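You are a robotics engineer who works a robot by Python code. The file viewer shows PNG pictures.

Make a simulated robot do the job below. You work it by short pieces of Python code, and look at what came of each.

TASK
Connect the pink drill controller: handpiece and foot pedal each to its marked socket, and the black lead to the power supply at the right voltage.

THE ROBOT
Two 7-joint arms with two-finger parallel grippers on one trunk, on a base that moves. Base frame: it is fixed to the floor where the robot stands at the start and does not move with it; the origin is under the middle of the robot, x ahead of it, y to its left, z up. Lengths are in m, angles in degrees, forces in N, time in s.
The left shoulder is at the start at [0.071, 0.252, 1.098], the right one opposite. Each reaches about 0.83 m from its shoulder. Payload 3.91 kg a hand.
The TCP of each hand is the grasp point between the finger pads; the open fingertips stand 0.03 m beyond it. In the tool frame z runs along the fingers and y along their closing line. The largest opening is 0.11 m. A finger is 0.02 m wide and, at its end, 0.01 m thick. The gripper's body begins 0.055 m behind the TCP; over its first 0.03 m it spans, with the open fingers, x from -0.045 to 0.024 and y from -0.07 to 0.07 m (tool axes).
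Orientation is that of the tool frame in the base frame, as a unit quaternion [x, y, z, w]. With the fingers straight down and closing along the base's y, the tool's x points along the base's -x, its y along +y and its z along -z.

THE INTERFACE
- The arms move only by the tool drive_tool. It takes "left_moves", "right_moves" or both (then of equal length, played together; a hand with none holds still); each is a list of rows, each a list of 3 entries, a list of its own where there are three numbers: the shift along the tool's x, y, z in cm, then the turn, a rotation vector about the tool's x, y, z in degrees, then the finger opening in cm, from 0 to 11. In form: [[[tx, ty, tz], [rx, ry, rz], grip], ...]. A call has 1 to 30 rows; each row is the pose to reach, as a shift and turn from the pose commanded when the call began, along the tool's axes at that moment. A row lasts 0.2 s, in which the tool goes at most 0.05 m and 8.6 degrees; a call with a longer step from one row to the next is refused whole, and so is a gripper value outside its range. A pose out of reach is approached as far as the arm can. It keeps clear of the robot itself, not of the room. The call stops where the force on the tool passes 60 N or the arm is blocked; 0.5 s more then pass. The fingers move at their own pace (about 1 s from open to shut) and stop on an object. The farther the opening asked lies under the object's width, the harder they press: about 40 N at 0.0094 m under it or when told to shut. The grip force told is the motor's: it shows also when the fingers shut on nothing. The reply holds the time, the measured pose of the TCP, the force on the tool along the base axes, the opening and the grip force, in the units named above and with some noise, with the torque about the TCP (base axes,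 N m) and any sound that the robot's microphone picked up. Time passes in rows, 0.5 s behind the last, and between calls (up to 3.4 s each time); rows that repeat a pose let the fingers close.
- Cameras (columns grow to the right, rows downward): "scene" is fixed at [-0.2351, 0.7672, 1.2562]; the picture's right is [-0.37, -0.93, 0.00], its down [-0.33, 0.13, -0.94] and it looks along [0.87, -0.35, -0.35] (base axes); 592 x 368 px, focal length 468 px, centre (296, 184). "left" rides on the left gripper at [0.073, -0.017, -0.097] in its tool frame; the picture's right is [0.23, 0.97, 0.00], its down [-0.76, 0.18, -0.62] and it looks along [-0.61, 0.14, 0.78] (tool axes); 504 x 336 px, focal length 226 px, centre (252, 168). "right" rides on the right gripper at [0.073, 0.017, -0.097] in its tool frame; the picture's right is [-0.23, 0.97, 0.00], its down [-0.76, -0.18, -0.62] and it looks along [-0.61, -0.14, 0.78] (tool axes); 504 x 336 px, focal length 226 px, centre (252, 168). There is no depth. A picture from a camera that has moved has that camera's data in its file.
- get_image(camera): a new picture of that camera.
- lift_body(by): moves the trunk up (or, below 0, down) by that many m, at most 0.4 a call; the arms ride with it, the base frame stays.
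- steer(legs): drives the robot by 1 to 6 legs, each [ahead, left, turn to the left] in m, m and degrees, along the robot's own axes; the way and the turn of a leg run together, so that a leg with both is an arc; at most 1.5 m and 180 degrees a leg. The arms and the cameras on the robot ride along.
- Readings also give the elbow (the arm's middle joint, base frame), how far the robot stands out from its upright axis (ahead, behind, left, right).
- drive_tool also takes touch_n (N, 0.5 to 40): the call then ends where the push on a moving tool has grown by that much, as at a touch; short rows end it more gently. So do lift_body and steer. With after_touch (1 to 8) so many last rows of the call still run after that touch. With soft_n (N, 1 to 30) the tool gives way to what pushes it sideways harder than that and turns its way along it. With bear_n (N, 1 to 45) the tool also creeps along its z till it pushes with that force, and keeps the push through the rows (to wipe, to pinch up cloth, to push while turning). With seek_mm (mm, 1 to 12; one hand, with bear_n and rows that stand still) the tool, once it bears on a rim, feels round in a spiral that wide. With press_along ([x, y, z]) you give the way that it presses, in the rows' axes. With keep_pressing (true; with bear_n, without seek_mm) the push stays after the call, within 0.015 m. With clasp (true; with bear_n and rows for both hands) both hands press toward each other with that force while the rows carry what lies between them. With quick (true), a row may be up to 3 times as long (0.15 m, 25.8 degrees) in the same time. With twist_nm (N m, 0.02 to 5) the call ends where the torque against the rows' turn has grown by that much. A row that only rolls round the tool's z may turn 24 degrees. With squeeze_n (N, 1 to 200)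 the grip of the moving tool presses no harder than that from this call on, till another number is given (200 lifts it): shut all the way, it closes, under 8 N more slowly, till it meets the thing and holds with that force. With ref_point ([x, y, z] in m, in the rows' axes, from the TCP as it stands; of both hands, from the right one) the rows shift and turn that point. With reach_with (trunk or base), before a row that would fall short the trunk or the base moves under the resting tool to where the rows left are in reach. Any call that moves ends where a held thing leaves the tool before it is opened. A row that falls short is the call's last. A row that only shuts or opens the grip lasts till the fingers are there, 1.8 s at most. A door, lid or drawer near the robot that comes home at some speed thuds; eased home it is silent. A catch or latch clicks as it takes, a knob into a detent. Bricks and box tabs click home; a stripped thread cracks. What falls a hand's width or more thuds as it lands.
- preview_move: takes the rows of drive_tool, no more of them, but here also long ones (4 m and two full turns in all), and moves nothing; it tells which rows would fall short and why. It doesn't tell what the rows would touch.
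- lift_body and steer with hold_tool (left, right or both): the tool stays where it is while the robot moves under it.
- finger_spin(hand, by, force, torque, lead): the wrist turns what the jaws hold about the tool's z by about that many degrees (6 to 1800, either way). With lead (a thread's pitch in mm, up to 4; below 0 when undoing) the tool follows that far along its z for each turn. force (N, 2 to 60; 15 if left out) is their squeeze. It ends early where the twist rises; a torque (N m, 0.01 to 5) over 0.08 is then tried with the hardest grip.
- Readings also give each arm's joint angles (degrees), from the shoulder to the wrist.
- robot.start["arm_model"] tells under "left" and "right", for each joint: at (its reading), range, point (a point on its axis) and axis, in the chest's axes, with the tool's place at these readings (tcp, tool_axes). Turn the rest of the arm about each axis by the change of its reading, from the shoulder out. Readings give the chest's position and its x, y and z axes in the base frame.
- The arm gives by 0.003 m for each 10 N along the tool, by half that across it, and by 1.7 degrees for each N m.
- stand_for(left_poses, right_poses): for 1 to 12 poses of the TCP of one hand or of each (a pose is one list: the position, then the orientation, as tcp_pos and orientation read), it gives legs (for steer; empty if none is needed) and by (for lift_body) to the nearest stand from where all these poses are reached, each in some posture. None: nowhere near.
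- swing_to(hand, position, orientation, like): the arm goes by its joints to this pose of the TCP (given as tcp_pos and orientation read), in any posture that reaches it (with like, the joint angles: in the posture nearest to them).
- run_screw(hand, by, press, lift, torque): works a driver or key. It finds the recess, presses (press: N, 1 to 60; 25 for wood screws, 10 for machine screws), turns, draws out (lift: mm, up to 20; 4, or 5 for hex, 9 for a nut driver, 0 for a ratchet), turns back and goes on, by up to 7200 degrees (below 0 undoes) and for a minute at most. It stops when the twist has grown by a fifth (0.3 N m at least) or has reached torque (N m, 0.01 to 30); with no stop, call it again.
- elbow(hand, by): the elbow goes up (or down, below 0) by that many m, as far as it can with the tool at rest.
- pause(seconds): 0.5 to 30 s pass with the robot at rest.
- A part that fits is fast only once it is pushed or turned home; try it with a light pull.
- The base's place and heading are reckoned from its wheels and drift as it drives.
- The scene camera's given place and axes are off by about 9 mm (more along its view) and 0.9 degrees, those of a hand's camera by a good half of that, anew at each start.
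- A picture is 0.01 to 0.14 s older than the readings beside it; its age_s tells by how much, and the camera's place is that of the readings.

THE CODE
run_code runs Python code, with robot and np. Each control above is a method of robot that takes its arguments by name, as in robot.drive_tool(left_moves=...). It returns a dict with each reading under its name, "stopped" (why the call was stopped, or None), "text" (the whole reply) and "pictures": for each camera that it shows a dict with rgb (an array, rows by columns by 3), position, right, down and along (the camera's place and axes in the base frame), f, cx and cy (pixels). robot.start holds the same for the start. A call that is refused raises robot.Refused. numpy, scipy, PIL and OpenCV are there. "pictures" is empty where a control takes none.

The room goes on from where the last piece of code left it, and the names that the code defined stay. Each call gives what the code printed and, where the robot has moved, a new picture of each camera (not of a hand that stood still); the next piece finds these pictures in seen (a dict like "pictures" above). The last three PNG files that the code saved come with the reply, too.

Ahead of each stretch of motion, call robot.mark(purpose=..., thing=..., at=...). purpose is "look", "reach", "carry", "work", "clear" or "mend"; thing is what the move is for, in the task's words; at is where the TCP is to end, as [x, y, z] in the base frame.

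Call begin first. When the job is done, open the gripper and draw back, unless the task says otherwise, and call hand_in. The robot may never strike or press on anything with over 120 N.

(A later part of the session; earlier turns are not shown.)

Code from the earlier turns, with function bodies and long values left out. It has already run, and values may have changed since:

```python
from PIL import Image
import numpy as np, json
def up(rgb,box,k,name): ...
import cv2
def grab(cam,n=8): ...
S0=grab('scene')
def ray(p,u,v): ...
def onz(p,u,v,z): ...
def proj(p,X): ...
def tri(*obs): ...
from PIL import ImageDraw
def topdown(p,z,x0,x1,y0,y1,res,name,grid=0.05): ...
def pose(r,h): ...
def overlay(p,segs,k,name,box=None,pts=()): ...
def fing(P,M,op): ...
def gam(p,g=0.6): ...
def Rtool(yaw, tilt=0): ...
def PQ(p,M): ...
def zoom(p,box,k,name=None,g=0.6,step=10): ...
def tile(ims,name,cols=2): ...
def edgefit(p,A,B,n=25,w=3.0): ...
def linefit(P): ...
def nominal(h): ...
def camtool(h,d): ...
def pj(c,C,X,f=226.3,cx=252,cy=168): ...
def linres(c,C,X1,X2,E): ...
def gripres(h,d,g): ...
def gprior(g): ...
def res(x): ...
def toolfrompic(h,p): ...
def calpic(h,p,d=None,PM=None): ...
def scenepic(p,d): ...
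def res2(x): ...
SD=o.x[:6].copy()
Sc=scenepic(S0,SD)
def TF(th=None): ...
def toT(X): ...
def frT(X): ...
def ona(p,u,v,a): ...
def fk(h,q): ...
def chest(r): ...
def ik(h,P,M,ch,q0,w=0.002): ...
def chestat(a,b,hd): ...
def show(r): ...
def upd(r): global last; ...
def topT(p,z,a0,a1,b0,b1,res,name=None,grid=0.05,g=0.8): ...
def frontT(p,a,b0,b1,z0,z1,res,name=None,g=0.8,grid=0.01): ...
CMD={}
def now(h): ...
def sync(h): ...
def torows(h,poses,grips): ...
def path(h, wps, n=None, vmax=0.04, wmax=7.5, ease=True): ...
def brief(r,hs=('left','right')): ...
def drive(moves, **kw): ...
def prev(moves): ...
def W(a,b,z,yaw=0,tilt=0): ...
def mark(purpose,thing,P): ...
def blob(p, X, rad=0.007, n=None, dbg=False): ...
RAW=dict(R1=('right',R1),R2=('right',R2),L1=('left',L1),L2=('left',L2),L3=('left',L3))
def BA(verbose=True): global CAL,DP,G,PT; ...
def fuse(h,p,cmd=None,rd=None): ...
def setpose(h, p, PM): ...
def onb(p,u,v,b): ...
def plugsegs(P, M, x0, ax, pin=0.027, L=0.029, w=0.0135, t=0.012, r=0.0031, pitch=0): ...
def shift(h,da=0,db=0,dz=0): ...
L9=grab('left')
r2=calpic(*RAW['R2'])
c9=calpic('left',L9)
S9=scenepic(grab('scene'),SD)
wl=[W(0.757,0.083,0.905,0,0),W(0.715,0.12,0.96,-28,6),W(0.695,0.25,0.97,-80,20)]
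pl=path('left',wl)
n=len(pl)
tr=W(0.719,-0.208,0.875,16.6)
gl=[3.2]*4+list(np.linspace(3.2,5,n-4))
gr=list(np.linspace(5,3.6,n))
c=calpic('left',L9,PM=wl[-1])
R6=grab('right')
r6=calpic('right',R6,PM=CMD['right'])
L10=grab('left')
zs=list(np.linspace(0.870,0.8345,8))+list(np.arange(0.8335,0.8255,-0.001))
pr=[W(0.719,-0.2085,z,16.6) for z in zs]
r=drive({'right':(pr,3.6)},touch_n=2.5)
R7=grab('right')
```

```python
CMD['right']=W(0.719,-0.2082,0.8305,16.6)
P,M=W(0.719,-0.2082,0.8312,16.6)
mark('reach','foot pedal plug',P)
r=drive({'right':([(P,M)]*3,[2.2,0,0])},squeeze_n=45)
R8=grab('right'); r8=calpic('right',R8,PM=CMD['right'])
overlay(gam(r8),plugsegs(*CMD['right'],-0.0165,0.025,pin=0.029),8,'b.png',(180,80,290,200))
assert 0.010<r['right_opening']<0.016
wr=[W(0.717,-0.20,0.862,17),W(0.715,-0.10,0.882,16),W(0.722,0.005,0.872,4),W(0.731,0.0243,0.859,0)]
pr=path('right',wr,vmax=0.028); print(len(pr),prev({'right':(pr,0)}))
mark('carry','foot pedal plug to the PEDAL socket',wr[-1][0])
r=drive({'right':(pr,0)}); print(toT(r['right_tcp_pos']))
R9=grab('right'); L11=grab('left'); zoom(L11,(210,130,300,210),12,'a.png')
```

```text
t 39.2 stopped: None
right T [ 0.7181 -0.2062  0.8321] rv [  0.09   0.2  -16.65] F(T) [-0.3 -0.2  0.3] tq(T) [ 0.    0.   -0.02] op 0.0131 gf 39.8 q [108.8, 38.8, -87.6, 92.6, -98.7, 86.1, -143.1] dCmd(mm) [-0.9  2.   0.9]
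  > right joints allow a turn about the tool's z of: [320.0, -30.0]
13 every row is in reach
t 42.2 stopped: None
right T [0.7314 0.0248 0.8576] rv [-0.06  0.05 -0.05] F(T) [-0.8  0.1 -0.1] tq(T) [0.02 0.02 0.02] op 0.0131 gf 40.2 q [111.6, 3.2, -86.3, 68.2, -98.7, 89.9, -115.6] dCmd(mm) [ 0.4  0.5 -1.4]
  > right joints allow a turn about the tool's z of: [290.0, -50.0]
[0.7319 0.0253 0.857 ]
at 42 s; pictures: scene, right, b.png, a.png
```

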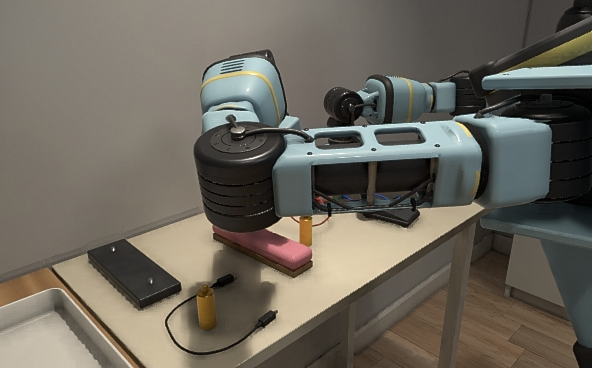

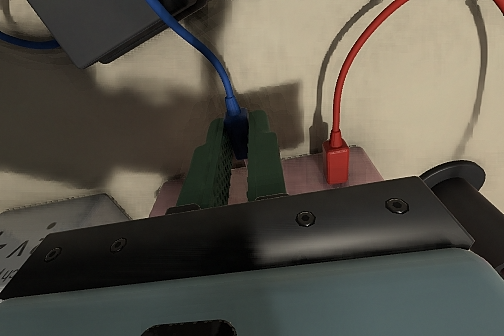

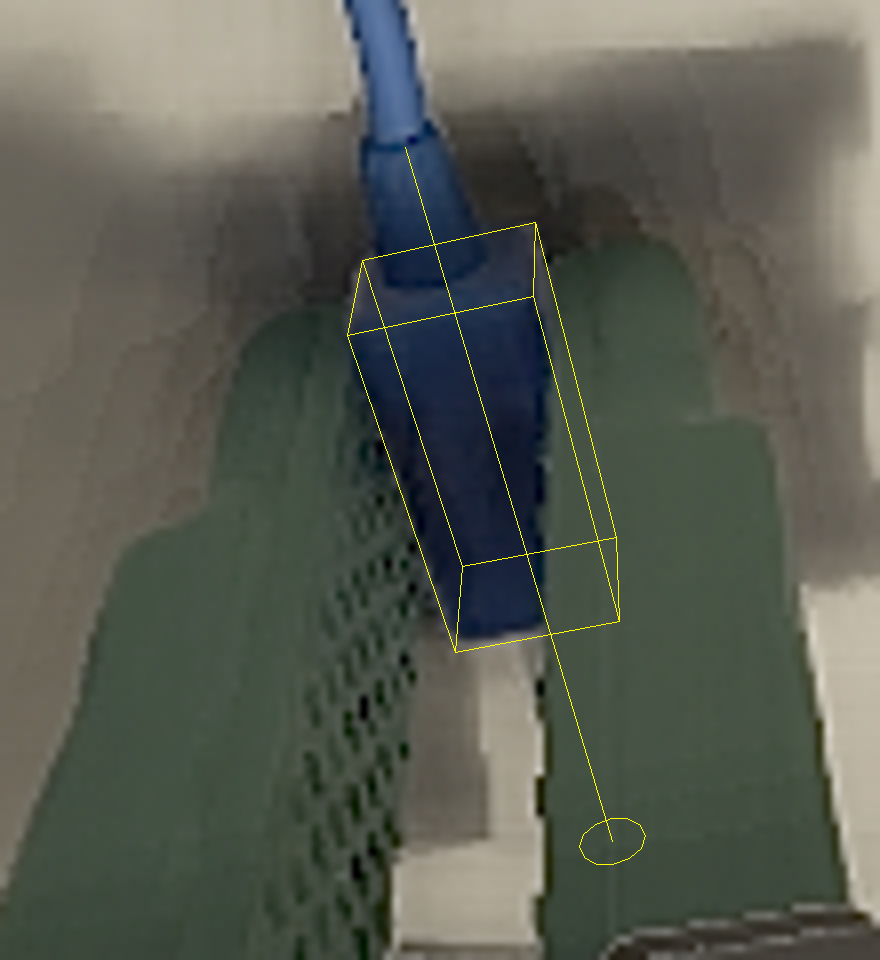

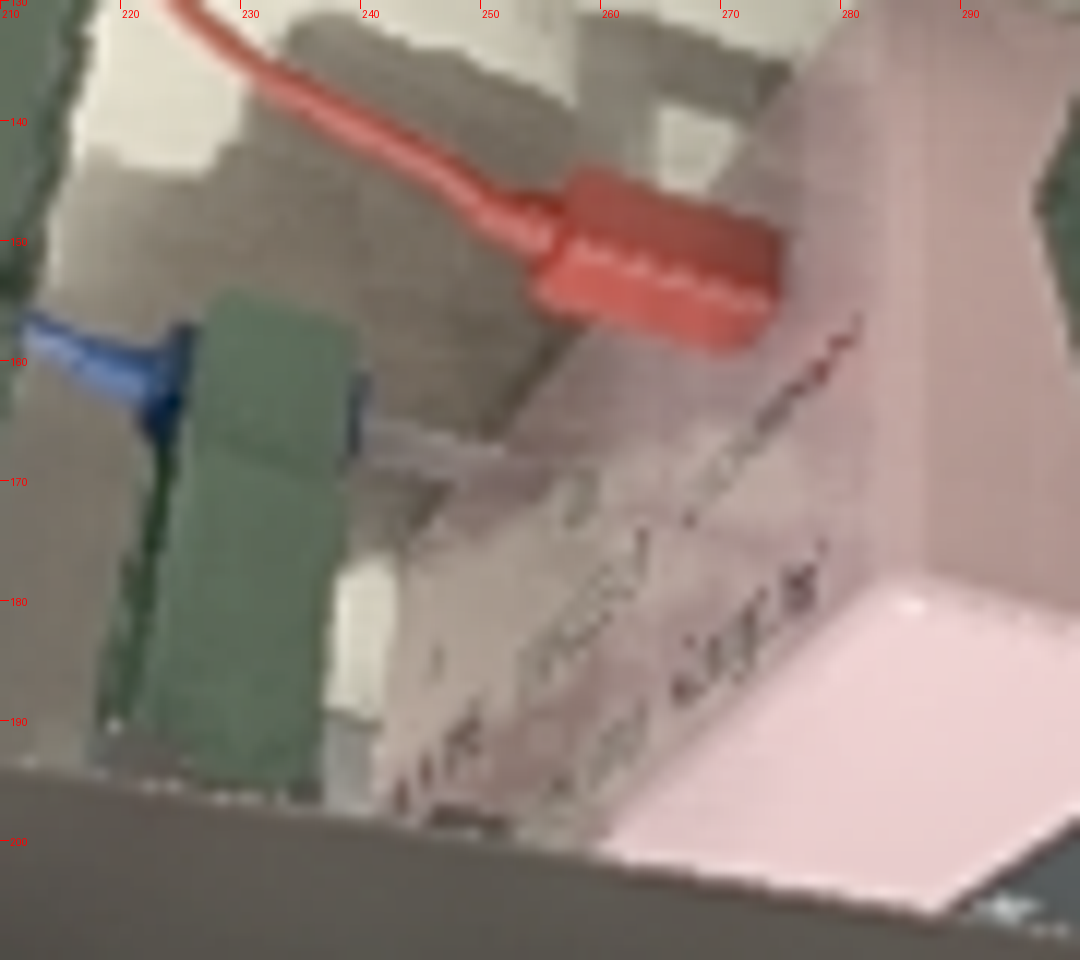

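```python
r9=calpic('right',R9,PM=fuse('right',R9,CMD['right'],last))
i1=topT(r9,0.83,0.6,0.8,-0.15,0.15,0.0004,grid=0.05,g=0.6); i2=topT(calpic(*RAW['R1']),0.83,0.5,0.8,-0.15,0.15,0.0004,grid=0.05,g=0.6)
tile([i1,i2],'a.png')
S11=scenepic(grab('scene'),SD); tile([zoom(S11,(300,170,450,240),8),zoom(S0,(300,170,450,240),8)],'b.png',1)
l11=calpic('left',L11,PM=fuse('left',L11,CMD['left'],last))
print('socket',blob(calpic('left',L10,PM=(l11['P'],l11['M'])),PT['k2'],0.007))
redS=plugsegs(*W(0.7655,0.0824,0.859),-0.0165,0.025,pin=0.0)[:12]
overlay(gam(r9),redS,6,'c.png',(130,100,400,230),[PT['k3'],PT['v12']])
```

```text
socket (array([258.4495, 171.9454]), array([0.7824, 0.0257, 0.8355]), np.float64(0.006598481508196163))
at 42 s; pictures: a.png, b.png, c.png
```

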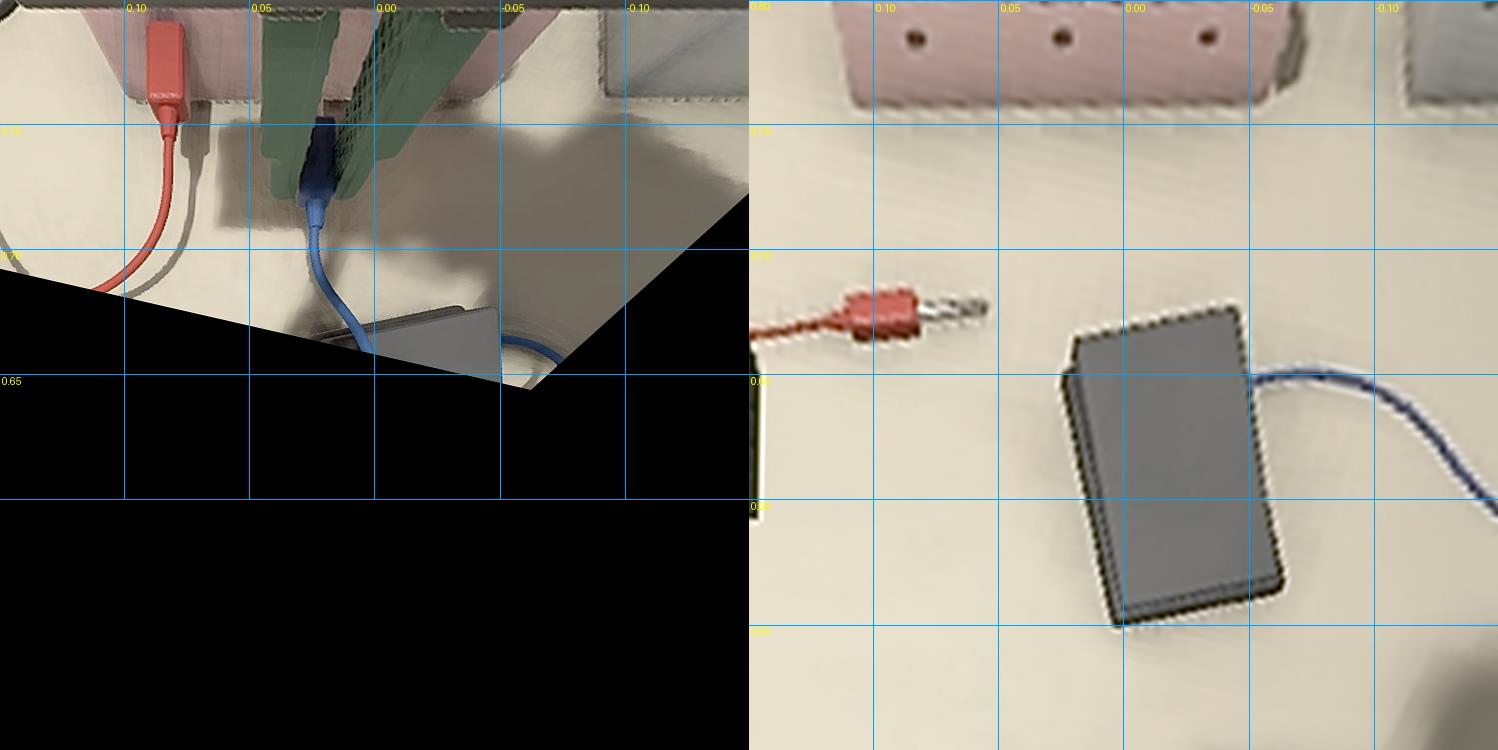

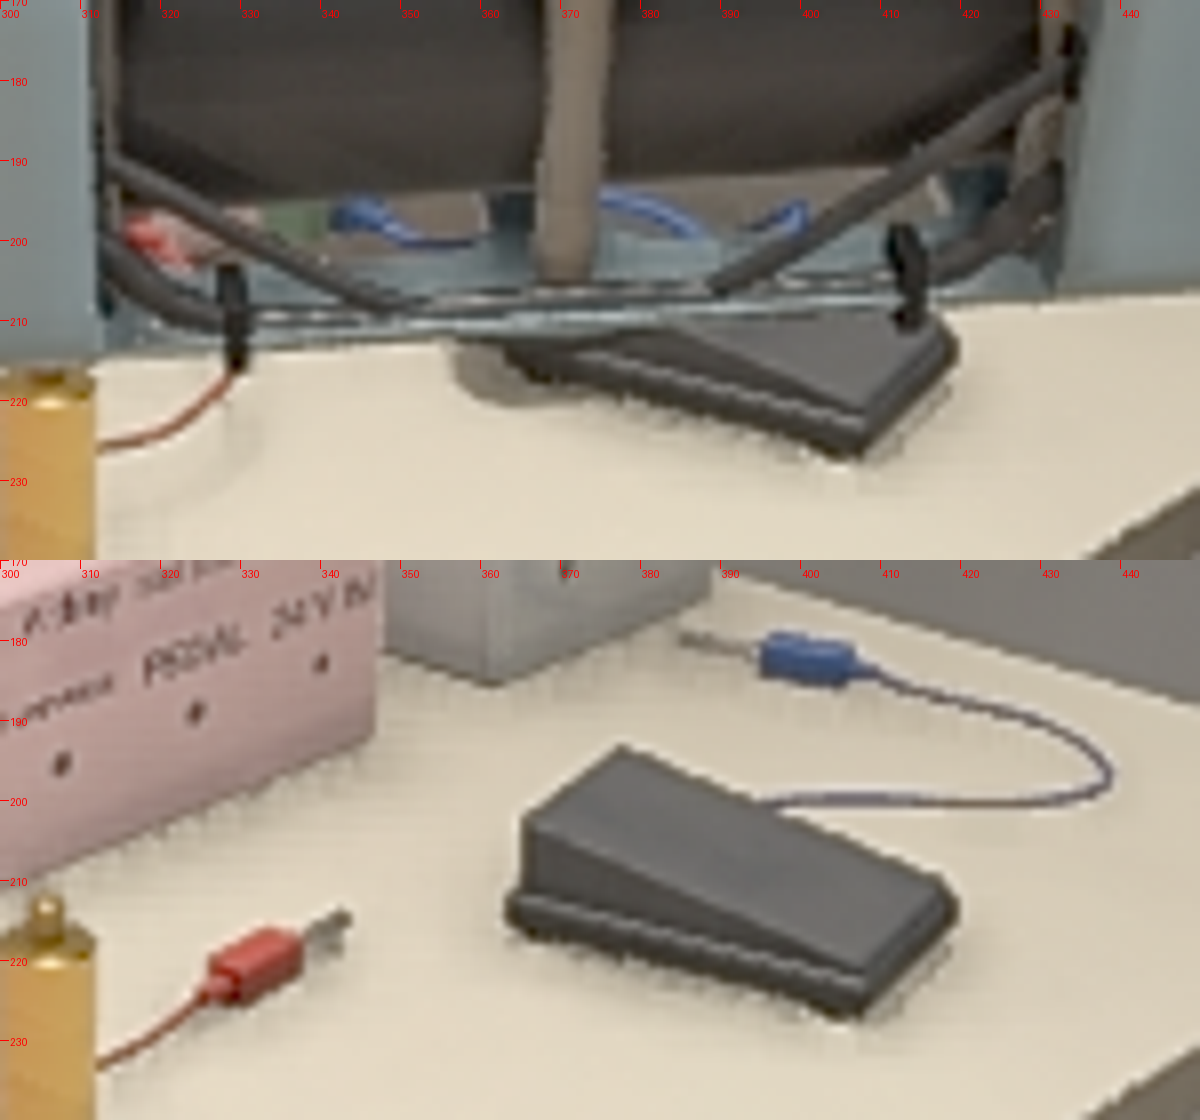

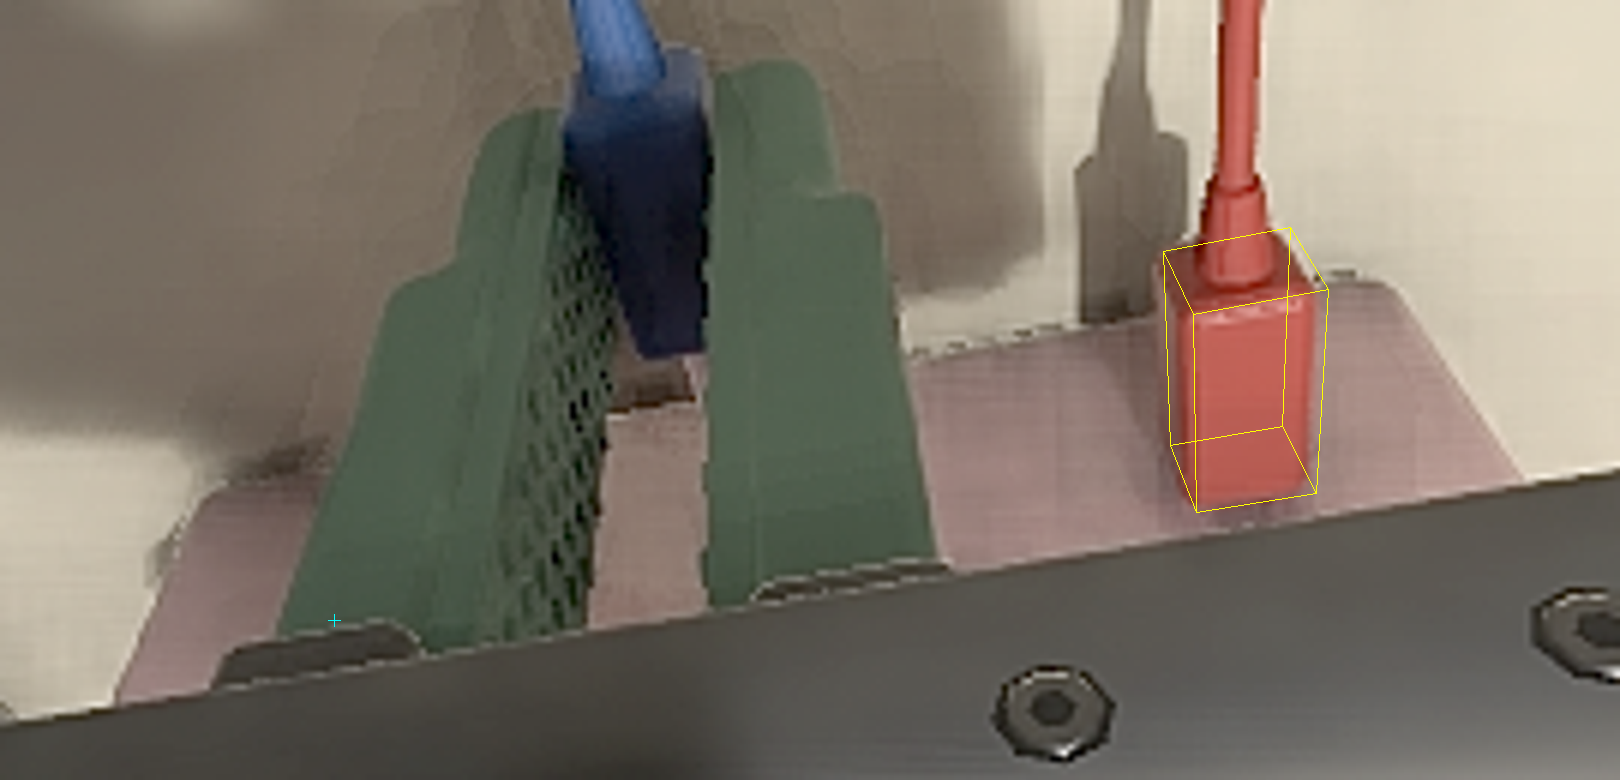

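```python
L11=grab('left',20); l11['rgb']=L11['rgb']
k2l=frT([0.7824,0.0257,0.8355])
def sideT(p,b,a0,a1,z0,z1,res,name=None,g=0.8,grid=0.005,stretch=True):
    Wd=int((a1-a0)/res);H=int((z1-z0)/res)
    A,Z=np.meshgrid(a0+(np.arange(Wd)+.5)*res,z1-(np.arange(H)+.5)*res); P=np.stack([A,np.full_like(A,b),Z],-1)@TF().T-p['position']
    al=P@p['along']; u=p['cx']+p['f']*(P@p['right'])/al-0.5; v=p['cy']+p['f']*(P@p['down'])/al-0.5
    I=cv2.remap(gam(p,g)['rgb'].astype(np.float32),u.astype(np.float32),v.astype(np.float32),cv2.INTER_CUBIC)
    if stretch: lo,hi=np.percentile(I,[1,99]); I=(I-lo)/(hi-lo)*255
    im=Image.fromarray(np.clip(I,0,255).astype(np.uint8));d=ImageDraw.Draw(im)
    for a in np.arange(np.ceil(a0/grid)*grid,a1,grid): d.line([((a-a0)/res,0),((a-a0)/res,8)],fill=(255,255,0)); d.text(((a-a0)/res+2,8),'%.0f'%(a*1000),fill=(255,255,0))
    for z in np.arange(np.ceil(z0/grid)*grid,z1,grid): d.line([(0,(z1-z)/res),(Wd,(z1-z)/res)],fill=(255,255,0)); d.text((10,(z1-z)/res-12),'%.0f'%(z*1000),fill=(255,255,0))
    if name: im.save(name)
    return im
sideT(l11,0.0257,0.71,0.795,0.815,0.855,0.00007,'a.png')
```

```text
at 42 s; pictures: a.png
```

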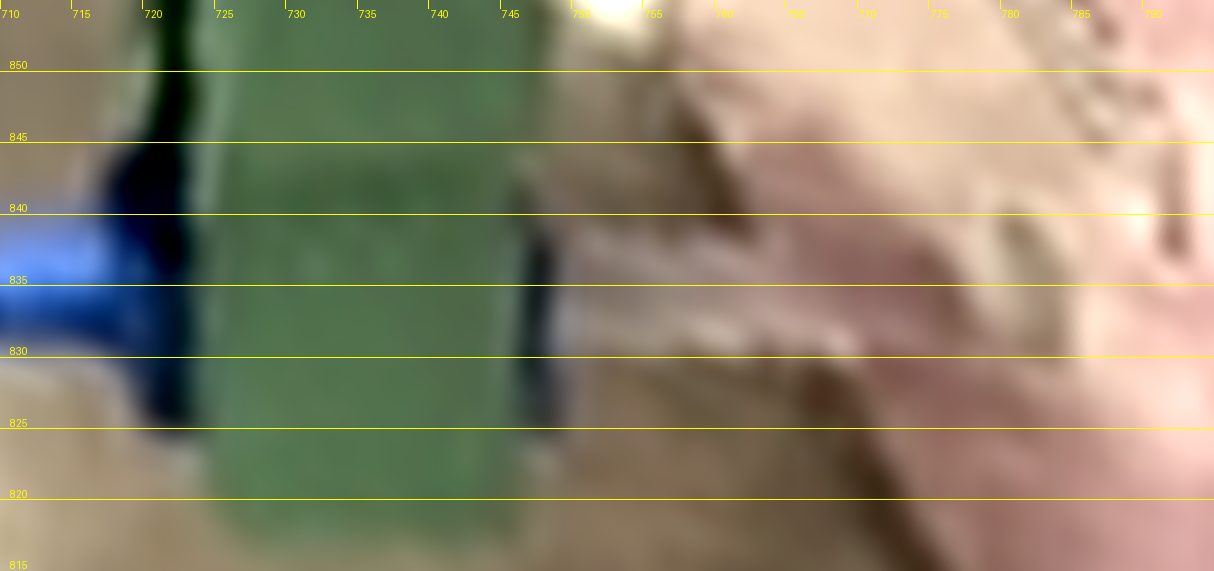

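```python
b,z=0.0235,0.8598
pr=[W(a,b,z) for a in [0.7325,0.7345,0.7365,0.7385,0.741,0.744,0.747,0.750]]
mark('work','foot pedal plug into the PEDAL socket',W(0.766,b,z)[0])
r=drive({'right':(pr,0)},touch_n=6); print(toT(r['right_tcp_pos']))
if not r['stopped']:
    pr=[W(a,b,z) for a in np.arange(0.7525,0.7715,0.002)]
    r=drive({'right':(pr,0)},touch_n=24); print(toT(r['right_tcp_pos']))
L12=grab('left'); l12=dict(l11); l12['rgb']=L12['rgb']; zoom(L12,(210,130,300,210),12,'a.png')
```

```text
t 44.2 stopped: None
right T [0.7487 0.0248 0.8592] rv [-0.14  0.35 -0.22] F(T) [-4.5  0.3 -0.5] tq(T) [-0.02  0.13  0.04] op 0.0131 gf 39.4 q [111.9, 1.3, -86.1, 62.0, -98.3, 89.6, -120.1] dCmd(mm) [-1.3  1.3 -0.6]
  > right joints allow a turn about the tool's z of: [310.0, -50.0]
[0.7488 0.0241 0.858 ]
t 46.5 stopped: None
right T [0.7676 0.0249 0.8601] rv [-0.01  0.71 -0.09] F(T) [-10.6  -2.7   0. ] tq(T) [-0.05  0.23 -0.07] op 0.0131 gf 39.8 q [112.3, -1.7, -86.0, 54.1, -97.9, 89.4, -124.9] dCmd(mm) [-2.9  1.4  0.3]
  > right joints allow a turn about the tool's z of: [300.0, -40.0]
  > heard: snap
[0.7684 0.0243 0.859 ]
at 47 s; pictures: scene, right, a.png
```

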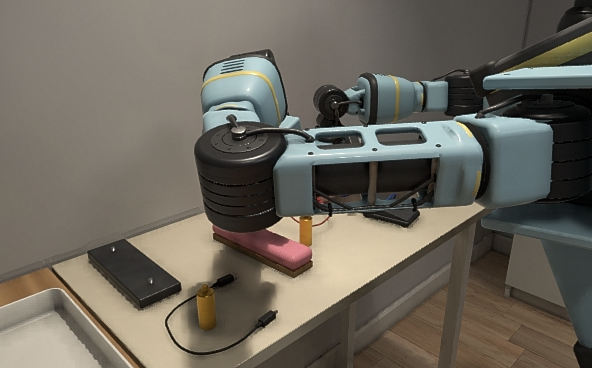

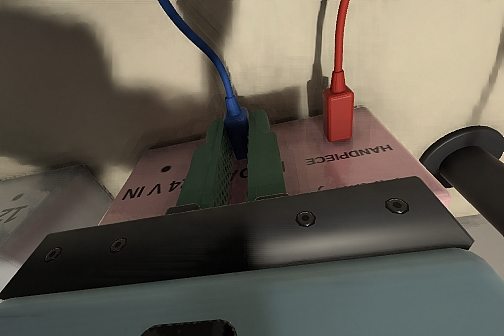

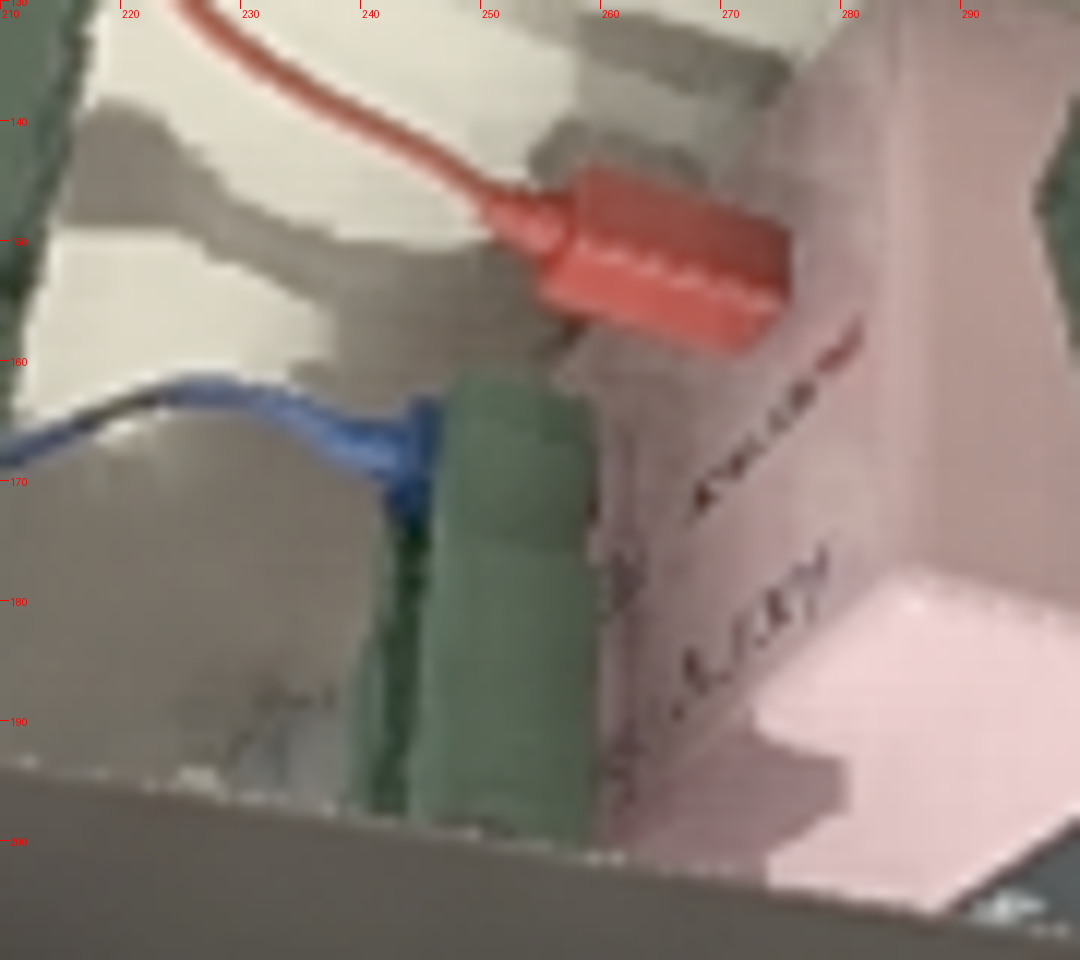

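```python
mark('work','foot pedal plug, light pull check',W(0.766,b,z)[0])
pr=[shift('right',-x) for x in(0.0018,0.0036,0.005,0.005,0.005)]
r=drive({'right':(pr,0)}); print(toT(r['right_tcp_pos']))
L13=grab('left'); zoom(L13,(210,130,300,210),12,'a.png')
```

```text
t 47.6 stopped: None
right T [0.7666 0.0247 0.8587] rv [-0.24  0.13 -0.18] F(T) [ 1.2  3.2 -2.8] tq(T) [0.01 0.01 0.09] op 0.013 gf 39.9 q [112.3, -0.8, -86.0, 56.0, -98.3, 89.0, -123.9] dCmd(mm) [ 1.1  1.2 -1.1]
  > right joints allow a turn about the tool's z of: [300.0, -40.0]
[0.7681 0.0241 0.8586]
at 48 s; pictures: scene, a.png
```

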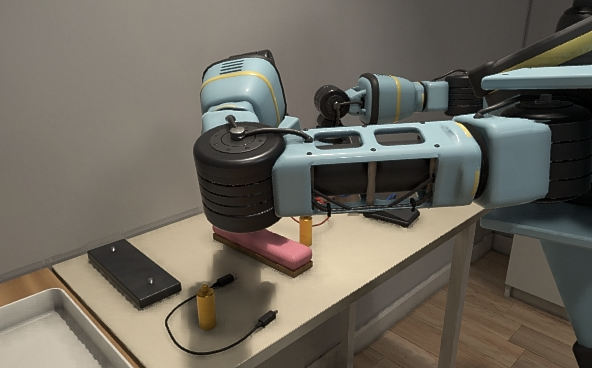

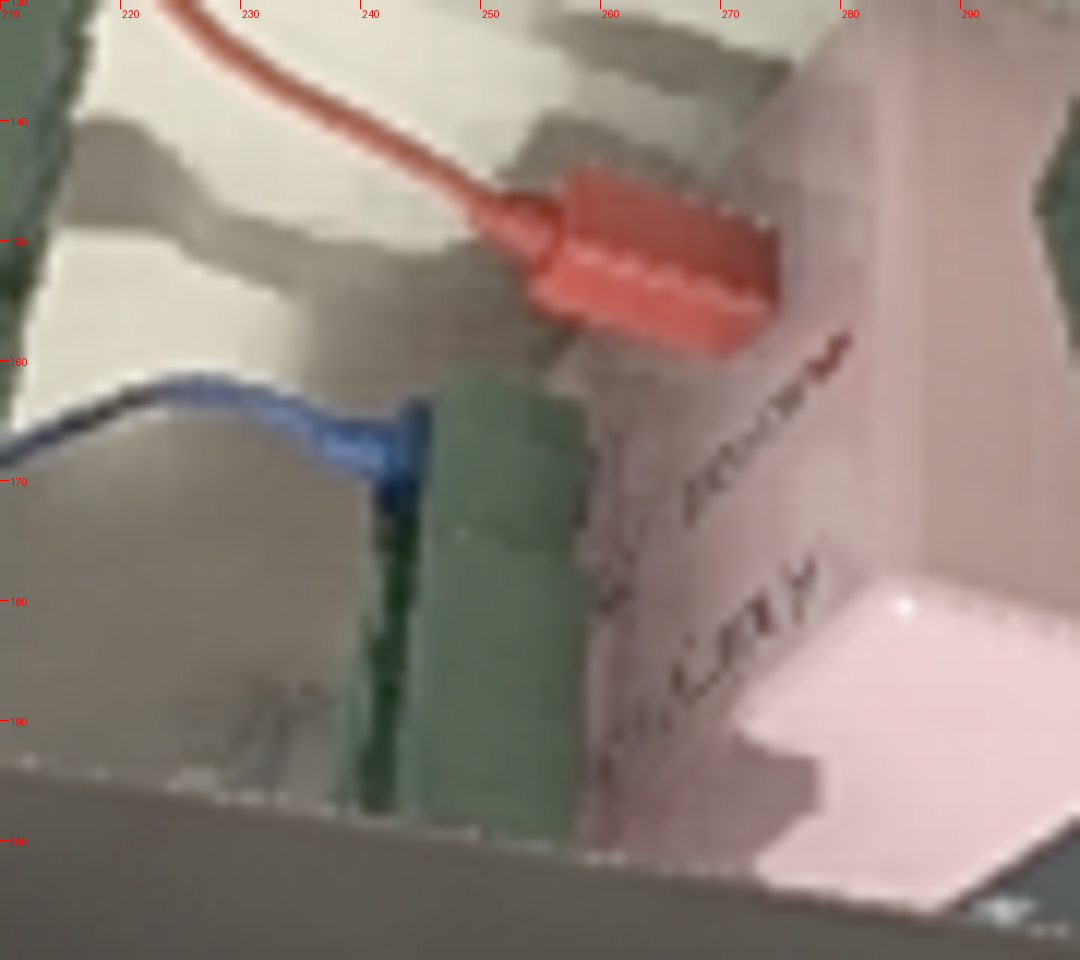

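```python
pr=[shift('right',-x) for x in(0.0012,0.0012,0.0012)]
r=drive({'right':(pr,0)}); print(toT(r['right_tcp_pos']))
L13=grab('left'); zoom(L13,(210,130,300,210),12,'a.png')
```

```text
t 48.3 stopped: None
right T [0.7664 0.0251 0.8586] rv [-0.3  -0.1  -0.28] F(T) [ 5.2  4.1 -2.4] tq(T) [ 0.06 -0.04  0.15] op 0.013 gf 40.2 q [112.3, -0.7, -86.0, 56.3, -98.4, 88.9, -123.7] dCmd(mm) [ 2.1  1.6 -1.2]
  > right joints allow a turn about the tool's z of: [300.0, -50.0]
[0.7681 0.0241 0.8586]
at 48 s; pictures: scene, a.png
```

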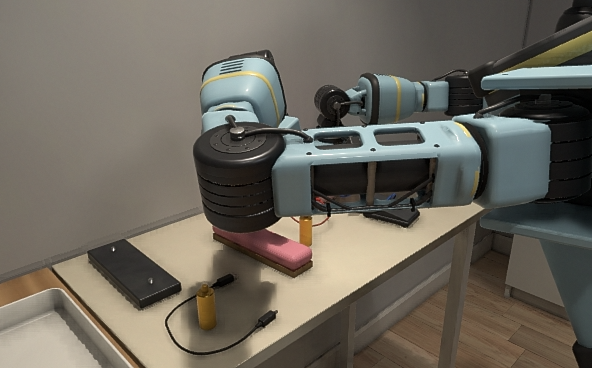

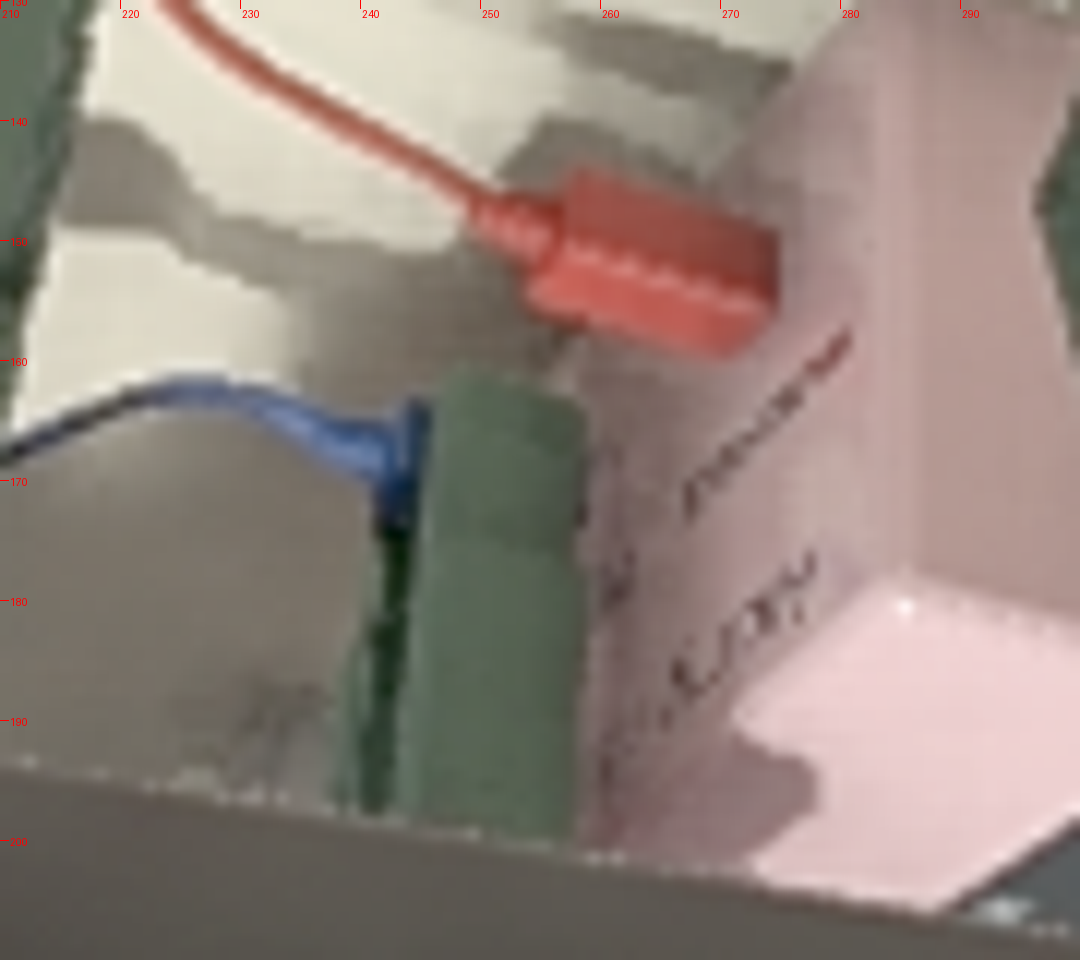

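```python
seq=[(0.66,0.41,0.90,-88,0),(0.659,0.405,0.831,-89,0),(0.658,0.425,0.885,-85,4),(0.645,0.49,0.96,-55,14),(0.615,0.53,1.04,-25,26),(0.58,0.53,1.13,-10,40),(0.575,0.50,1.21,-5,50),(0.58,0.42,1.25,-5,52),(0.62,0.15,1.25,-15,52),(0.68,-0.12,1.24,-28,50),(0.70,-0.16,1.17,-28,46),(0.66,-0.12,1.05,-20,30),(0.69,-0.06,0.93,-8,12),(0.745,-0.033,0.865,0,0),(0.77,-0.033,0.859,0,0)]
print(prev({'left':([W(*x) for x in seq],3.6)}))
ch=chest(last); q=np.array(last['left_joint angles'])
for x in seq:
    q,e=ik('left',*W(*x),ch,q); print(x,q.round(0),round(e,2),toT(ch[0]+ch[1]@fk('left',q)[2][3]).round(2))
```

```text
left hand would fall short: row 12, 13, 14, 15 (row 12: the arm would meet the other arm; short by 0.069 m and 9.0 degrees; the last pose is in reach with the trunk moved by -0.2 m; with reach_with the robot looks for a place from which the rows are in reach)
(0.66, 0.41, 0.9, -88, 0) [109.  70. -78. 104.  87. -92. -54.] 0.0 [0.39 0.56 1.08]
(0.659, 0.405, 0.831, -89, 0) [103.  69. -82. 103.  82. -83. -54.] 0.0 [0.39 0.55 1.06]
(0.658, 0.425, 0.885, -85, 4) [107.  73. -78. 102.  89. -88. -55.] 0.0 [0.37 0.56 1.08]
(0.645, 0.49, 0.96, -55, 14) [111.  83. -73.  99.  99. -88. -39.] 0.0 [0.32 0.58 1.1 ]
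(0.615, 0.53, 1.04, -25, 26) [117.  95. -68. 105. 101. -83. -14.] 0.0 [0.25 0.59 1.11]
(0.58, 0.53, 1.13, -10, 40) [123. 103. -60. 113. 101. -81.   4.] 0.0 [0.2  0.59 1.11]
(0.575, 0.5, 1.21, -5, 50) [129.  98. -51. 116.  97. -85.  16.] 0.0 [0.22 0.59 1.11]
(0.58, 0.42, 1.25, -5, 52) [135.  84. -48. 121.  93. -95.  33.] 0.0 [0.3  0.58 1.13]
(0.62, 0.15, 1.25, -15, 52) [143.  42. -60. 123.  82. -99.  65.] 0.0 [0.48 0.46 1.22]
(0.68, -0.12, 1.24, -28, 50) [144.   2. -71.  87.  70. -86.  60.] 0.0 [0.55 0.24 1.25]
(0.7, -0.16, 1.17, -28, 46) [139.  -4. -76.  82.  67. -82.  61.] 0.0 [0.56 0.2  1.22]
(0.66, -0.12, 1.05, -20, 30) [131.  -1. -82.  93.  73. -89.  74.] 0.0 [0.57 0.22 1.17]
(0.69, -0.06, 0.93, -8, 12) [119.   4. -87.  86.  78. -90.  74.] 0.0 [0.58 0.25 1.1 ]
(0.745, -0.033, 0.865, 0, 0) [113.   1. -87.  63.  82. -90.  63.] 0.0 [0.58 0.23 1.06]
(0.77, -0.033, 0.859, 0, 0) [113.  -3. -87.  53.  82. -88.  56.] 0.0 [0.58 0.21 1.06]
at 48 s; pictures: scene
```

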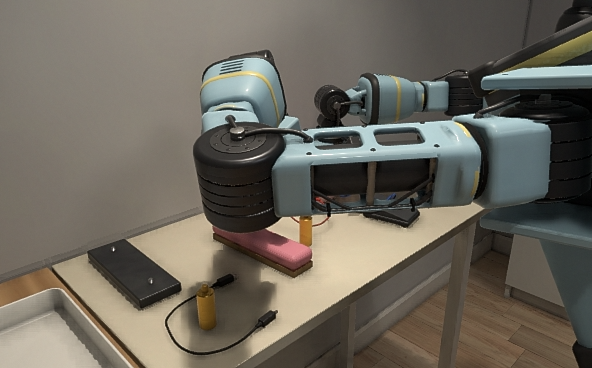

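```python
print('cabinet',toT(onz(Sc,506,297,0)),toT(onz(Sc,591,330,0)))
for X in[(0.60,-0.31,0.96,28,15),(0.60,-0.31,0.96,32,22),(0.62,-0.31,0.95,35,25)]:
    q,e=ik('right',*W(*X),ch,np.array([120,46,-82,107,-87,97,-138.])); c=calpic('right',R9,PM=W(*X))
    print(X,q.round(0),round(e,2),toT(ch[0]+ch[1]@fk('right',q)[2][3]).round(2),toT(c['position']).round(3))
    print([proj(c,frT(x)).round(0) for x in[(0.7824,-0.033,0.834),(0.76,-0.033,0.834),(0.68,-0.17,0.80),(0.68,-0.17,0.88),(0.6,-0.2,0.8),(0.783,-0.213,0.834)]])
l1=calpic(*RAW['L1']); topT(l1,0.806,0.5,0.7,0.36,0.58,0.0002,'a.png',grid=0.02)
```

```text
cabinet [ 0.7075 -1.1476  0.    ] [ 0.3664 -1.1693  0.    ]
(0.6, -0.31, 0.96, 28, 15) [ 118.   75.  -79.  130.  -91.   84. -154.] 0.0 [ 0.35 -0.56  1.1 ] [ 0.509 -0.333  1.036]
[array([366., 184.]), array([374., 177.]), array([322., 115.]), array([339., 161.]), array([336.,  53.]), array([271., 174.])]
(0.6, -0.31, 0.96, 32, 22) [ 117.   80.  -80.  132.  -93.   75. -159.] 0.0 [ 0.33 -0.57  1.1 ] [ 0.504 -0.344  1.024]
[array([348., 168.]), array([356., 162.]), array([313., 100.]), array([327., 149.]), array([331.,  39.]), array([258., 157.])]
(0.62, -0.31, 0.95, 35, 25) [ 116.   79.  -81.  129.  -94.   70. -164.] 0.0 [ 0.33 -0.57  1.1 ] [ 0.523 -0.351  1.009]
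[array([346., 162.]), array([355., 156.]), array([317.,  90.]), array([333., 143.]), array([344.,  22.]), array([256., 149.])]
at 48 s; pictures: a.png
```

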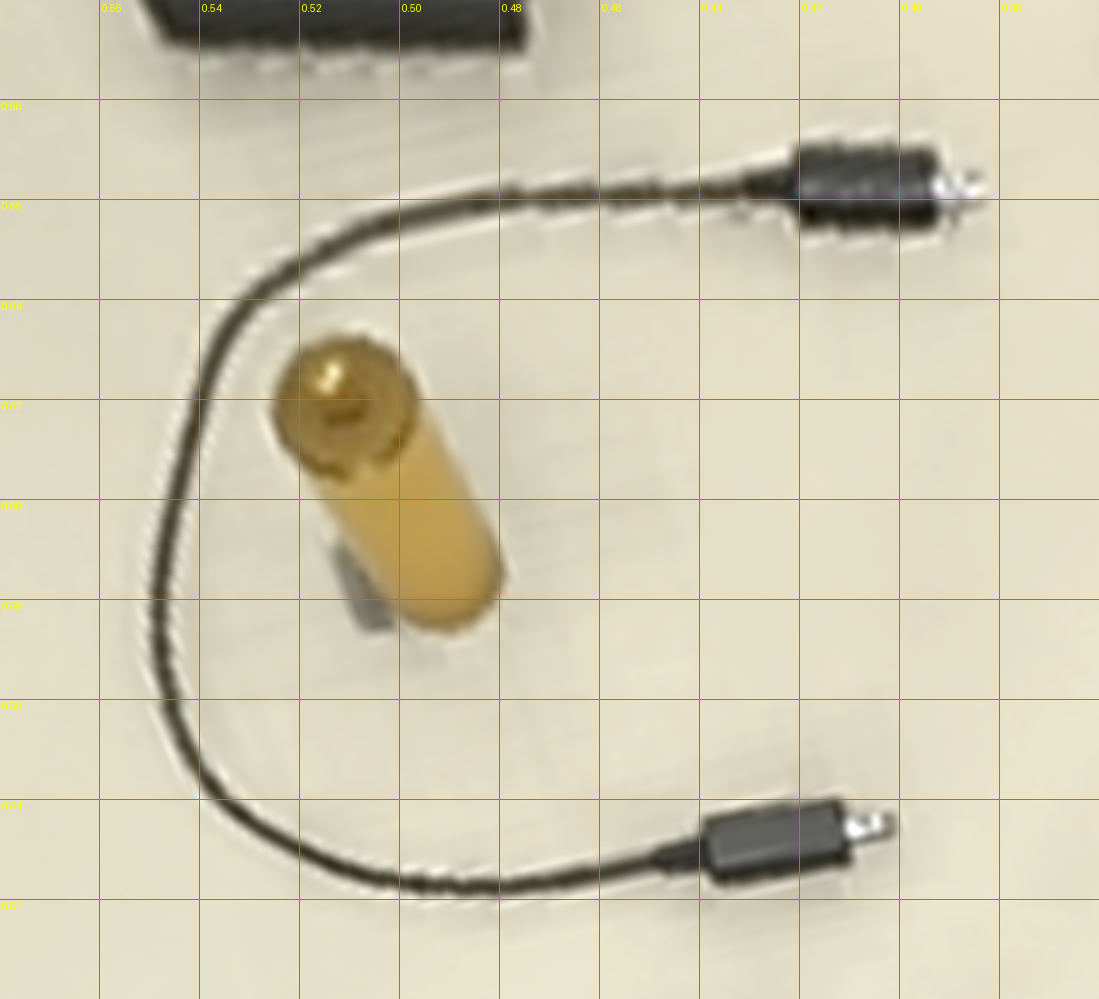

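```python
mark('clear','foot pedal plug',W(0.615,-0.31,0.955)[0])
p=shift('right',0.002,0.0008,-0.0005)
r=drive({'right':([p,p,p],[0,2.4,3.2])})
wr=[W(0.757,0.022,0.905,0,0),W(0.71,-0.06,0.955,8,6),W(0.615,-0.31,0.955,30,21)]
pr=path('right',wr); n=len(pr)
wl=[W(0.668,0.385,0.93,-88,4),W(0.661,0.407,0.875,-89,0)]
pl=path('left',wl,n=n); gl=list(np.linspace(5,3.6,n))
print(n,prev({'left':(pl,gl),'right':(pr,3.2)}))
mark('reach','black lead, first plug',W(0.661,0.407,0.831)[0])
r=drive({'left':(pl,gl),'right':(pr,3.2)}); print(toT(r['left_tcp_pos']),toT(r['right_tcp_pos']))
L14=grab('left'); l14=calpic('left',L14,PM=CMD['left'])
topT(l14,0.806,0.62,0.70,0.36,0.47,0.0001,'a.png',grid=0.01,g=0.6)
R10=grab('right'); r10=calpic('right',R10,PM=fuse('right',R10,CMD['right'],last)); zoom(R10,(220,0,504,210),5,'b.png')
```

```text
t 49.4 stopped: None
right T [0.7677 0.0234 0.8592] rv [-0.33 -0.17  0.18] F(T) [-0.1  0.  -0.3] tq(T) [-0.03  0.    0.02] op 0.0322 gf 0.0 q [112.3, -0.8, -86.0, 56.0, -98.4, 88.9, -123.4] dCmd(mm) [ 1.4 -0.9 -0.1]
  > right joints allow a turn about the tool's z of: [300.0, -40.0]
15 every row is in reach
t 52.9 stopped: None
left T [0.6607 0.4047 0.8725] rv [-0.14 -0.07 88.93] F(T) [0.3 0.1 0.7] tq(T) [0.   0.01 0.01] op 0.0361 gf 0.1 q [104.3, 68.9, -77.4, 103.6, 84.2, -89.5, -54.3] dCmd(mm) [-0.3 -2.3 -2.5]
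right T [ 0.6139 -0.3079  0.956 ] rv [ -5.81 -20.58 -29.51] F(T) [-1.1  0.7  0.1] tq(T) [ 0.02  0.02 -0.05] op 0.0322 gf 0.1 q [109.9, 76.4, -73.0, 128.9, -94.7, 77.6, -157.3] dCmd(mm) [-1.1  2.1  1. ]
  > left joints allow a turn about the tool's z of: [110.0, -220.0]
  > right joints allow a turn about the tool's z of: [330.0, -10.0]
[0.6596 0.4051 0.8738] [ 0.6149 -0.3081  0.9548]
at 53 s; pictures: scene, right, left, a.png, b.png
```

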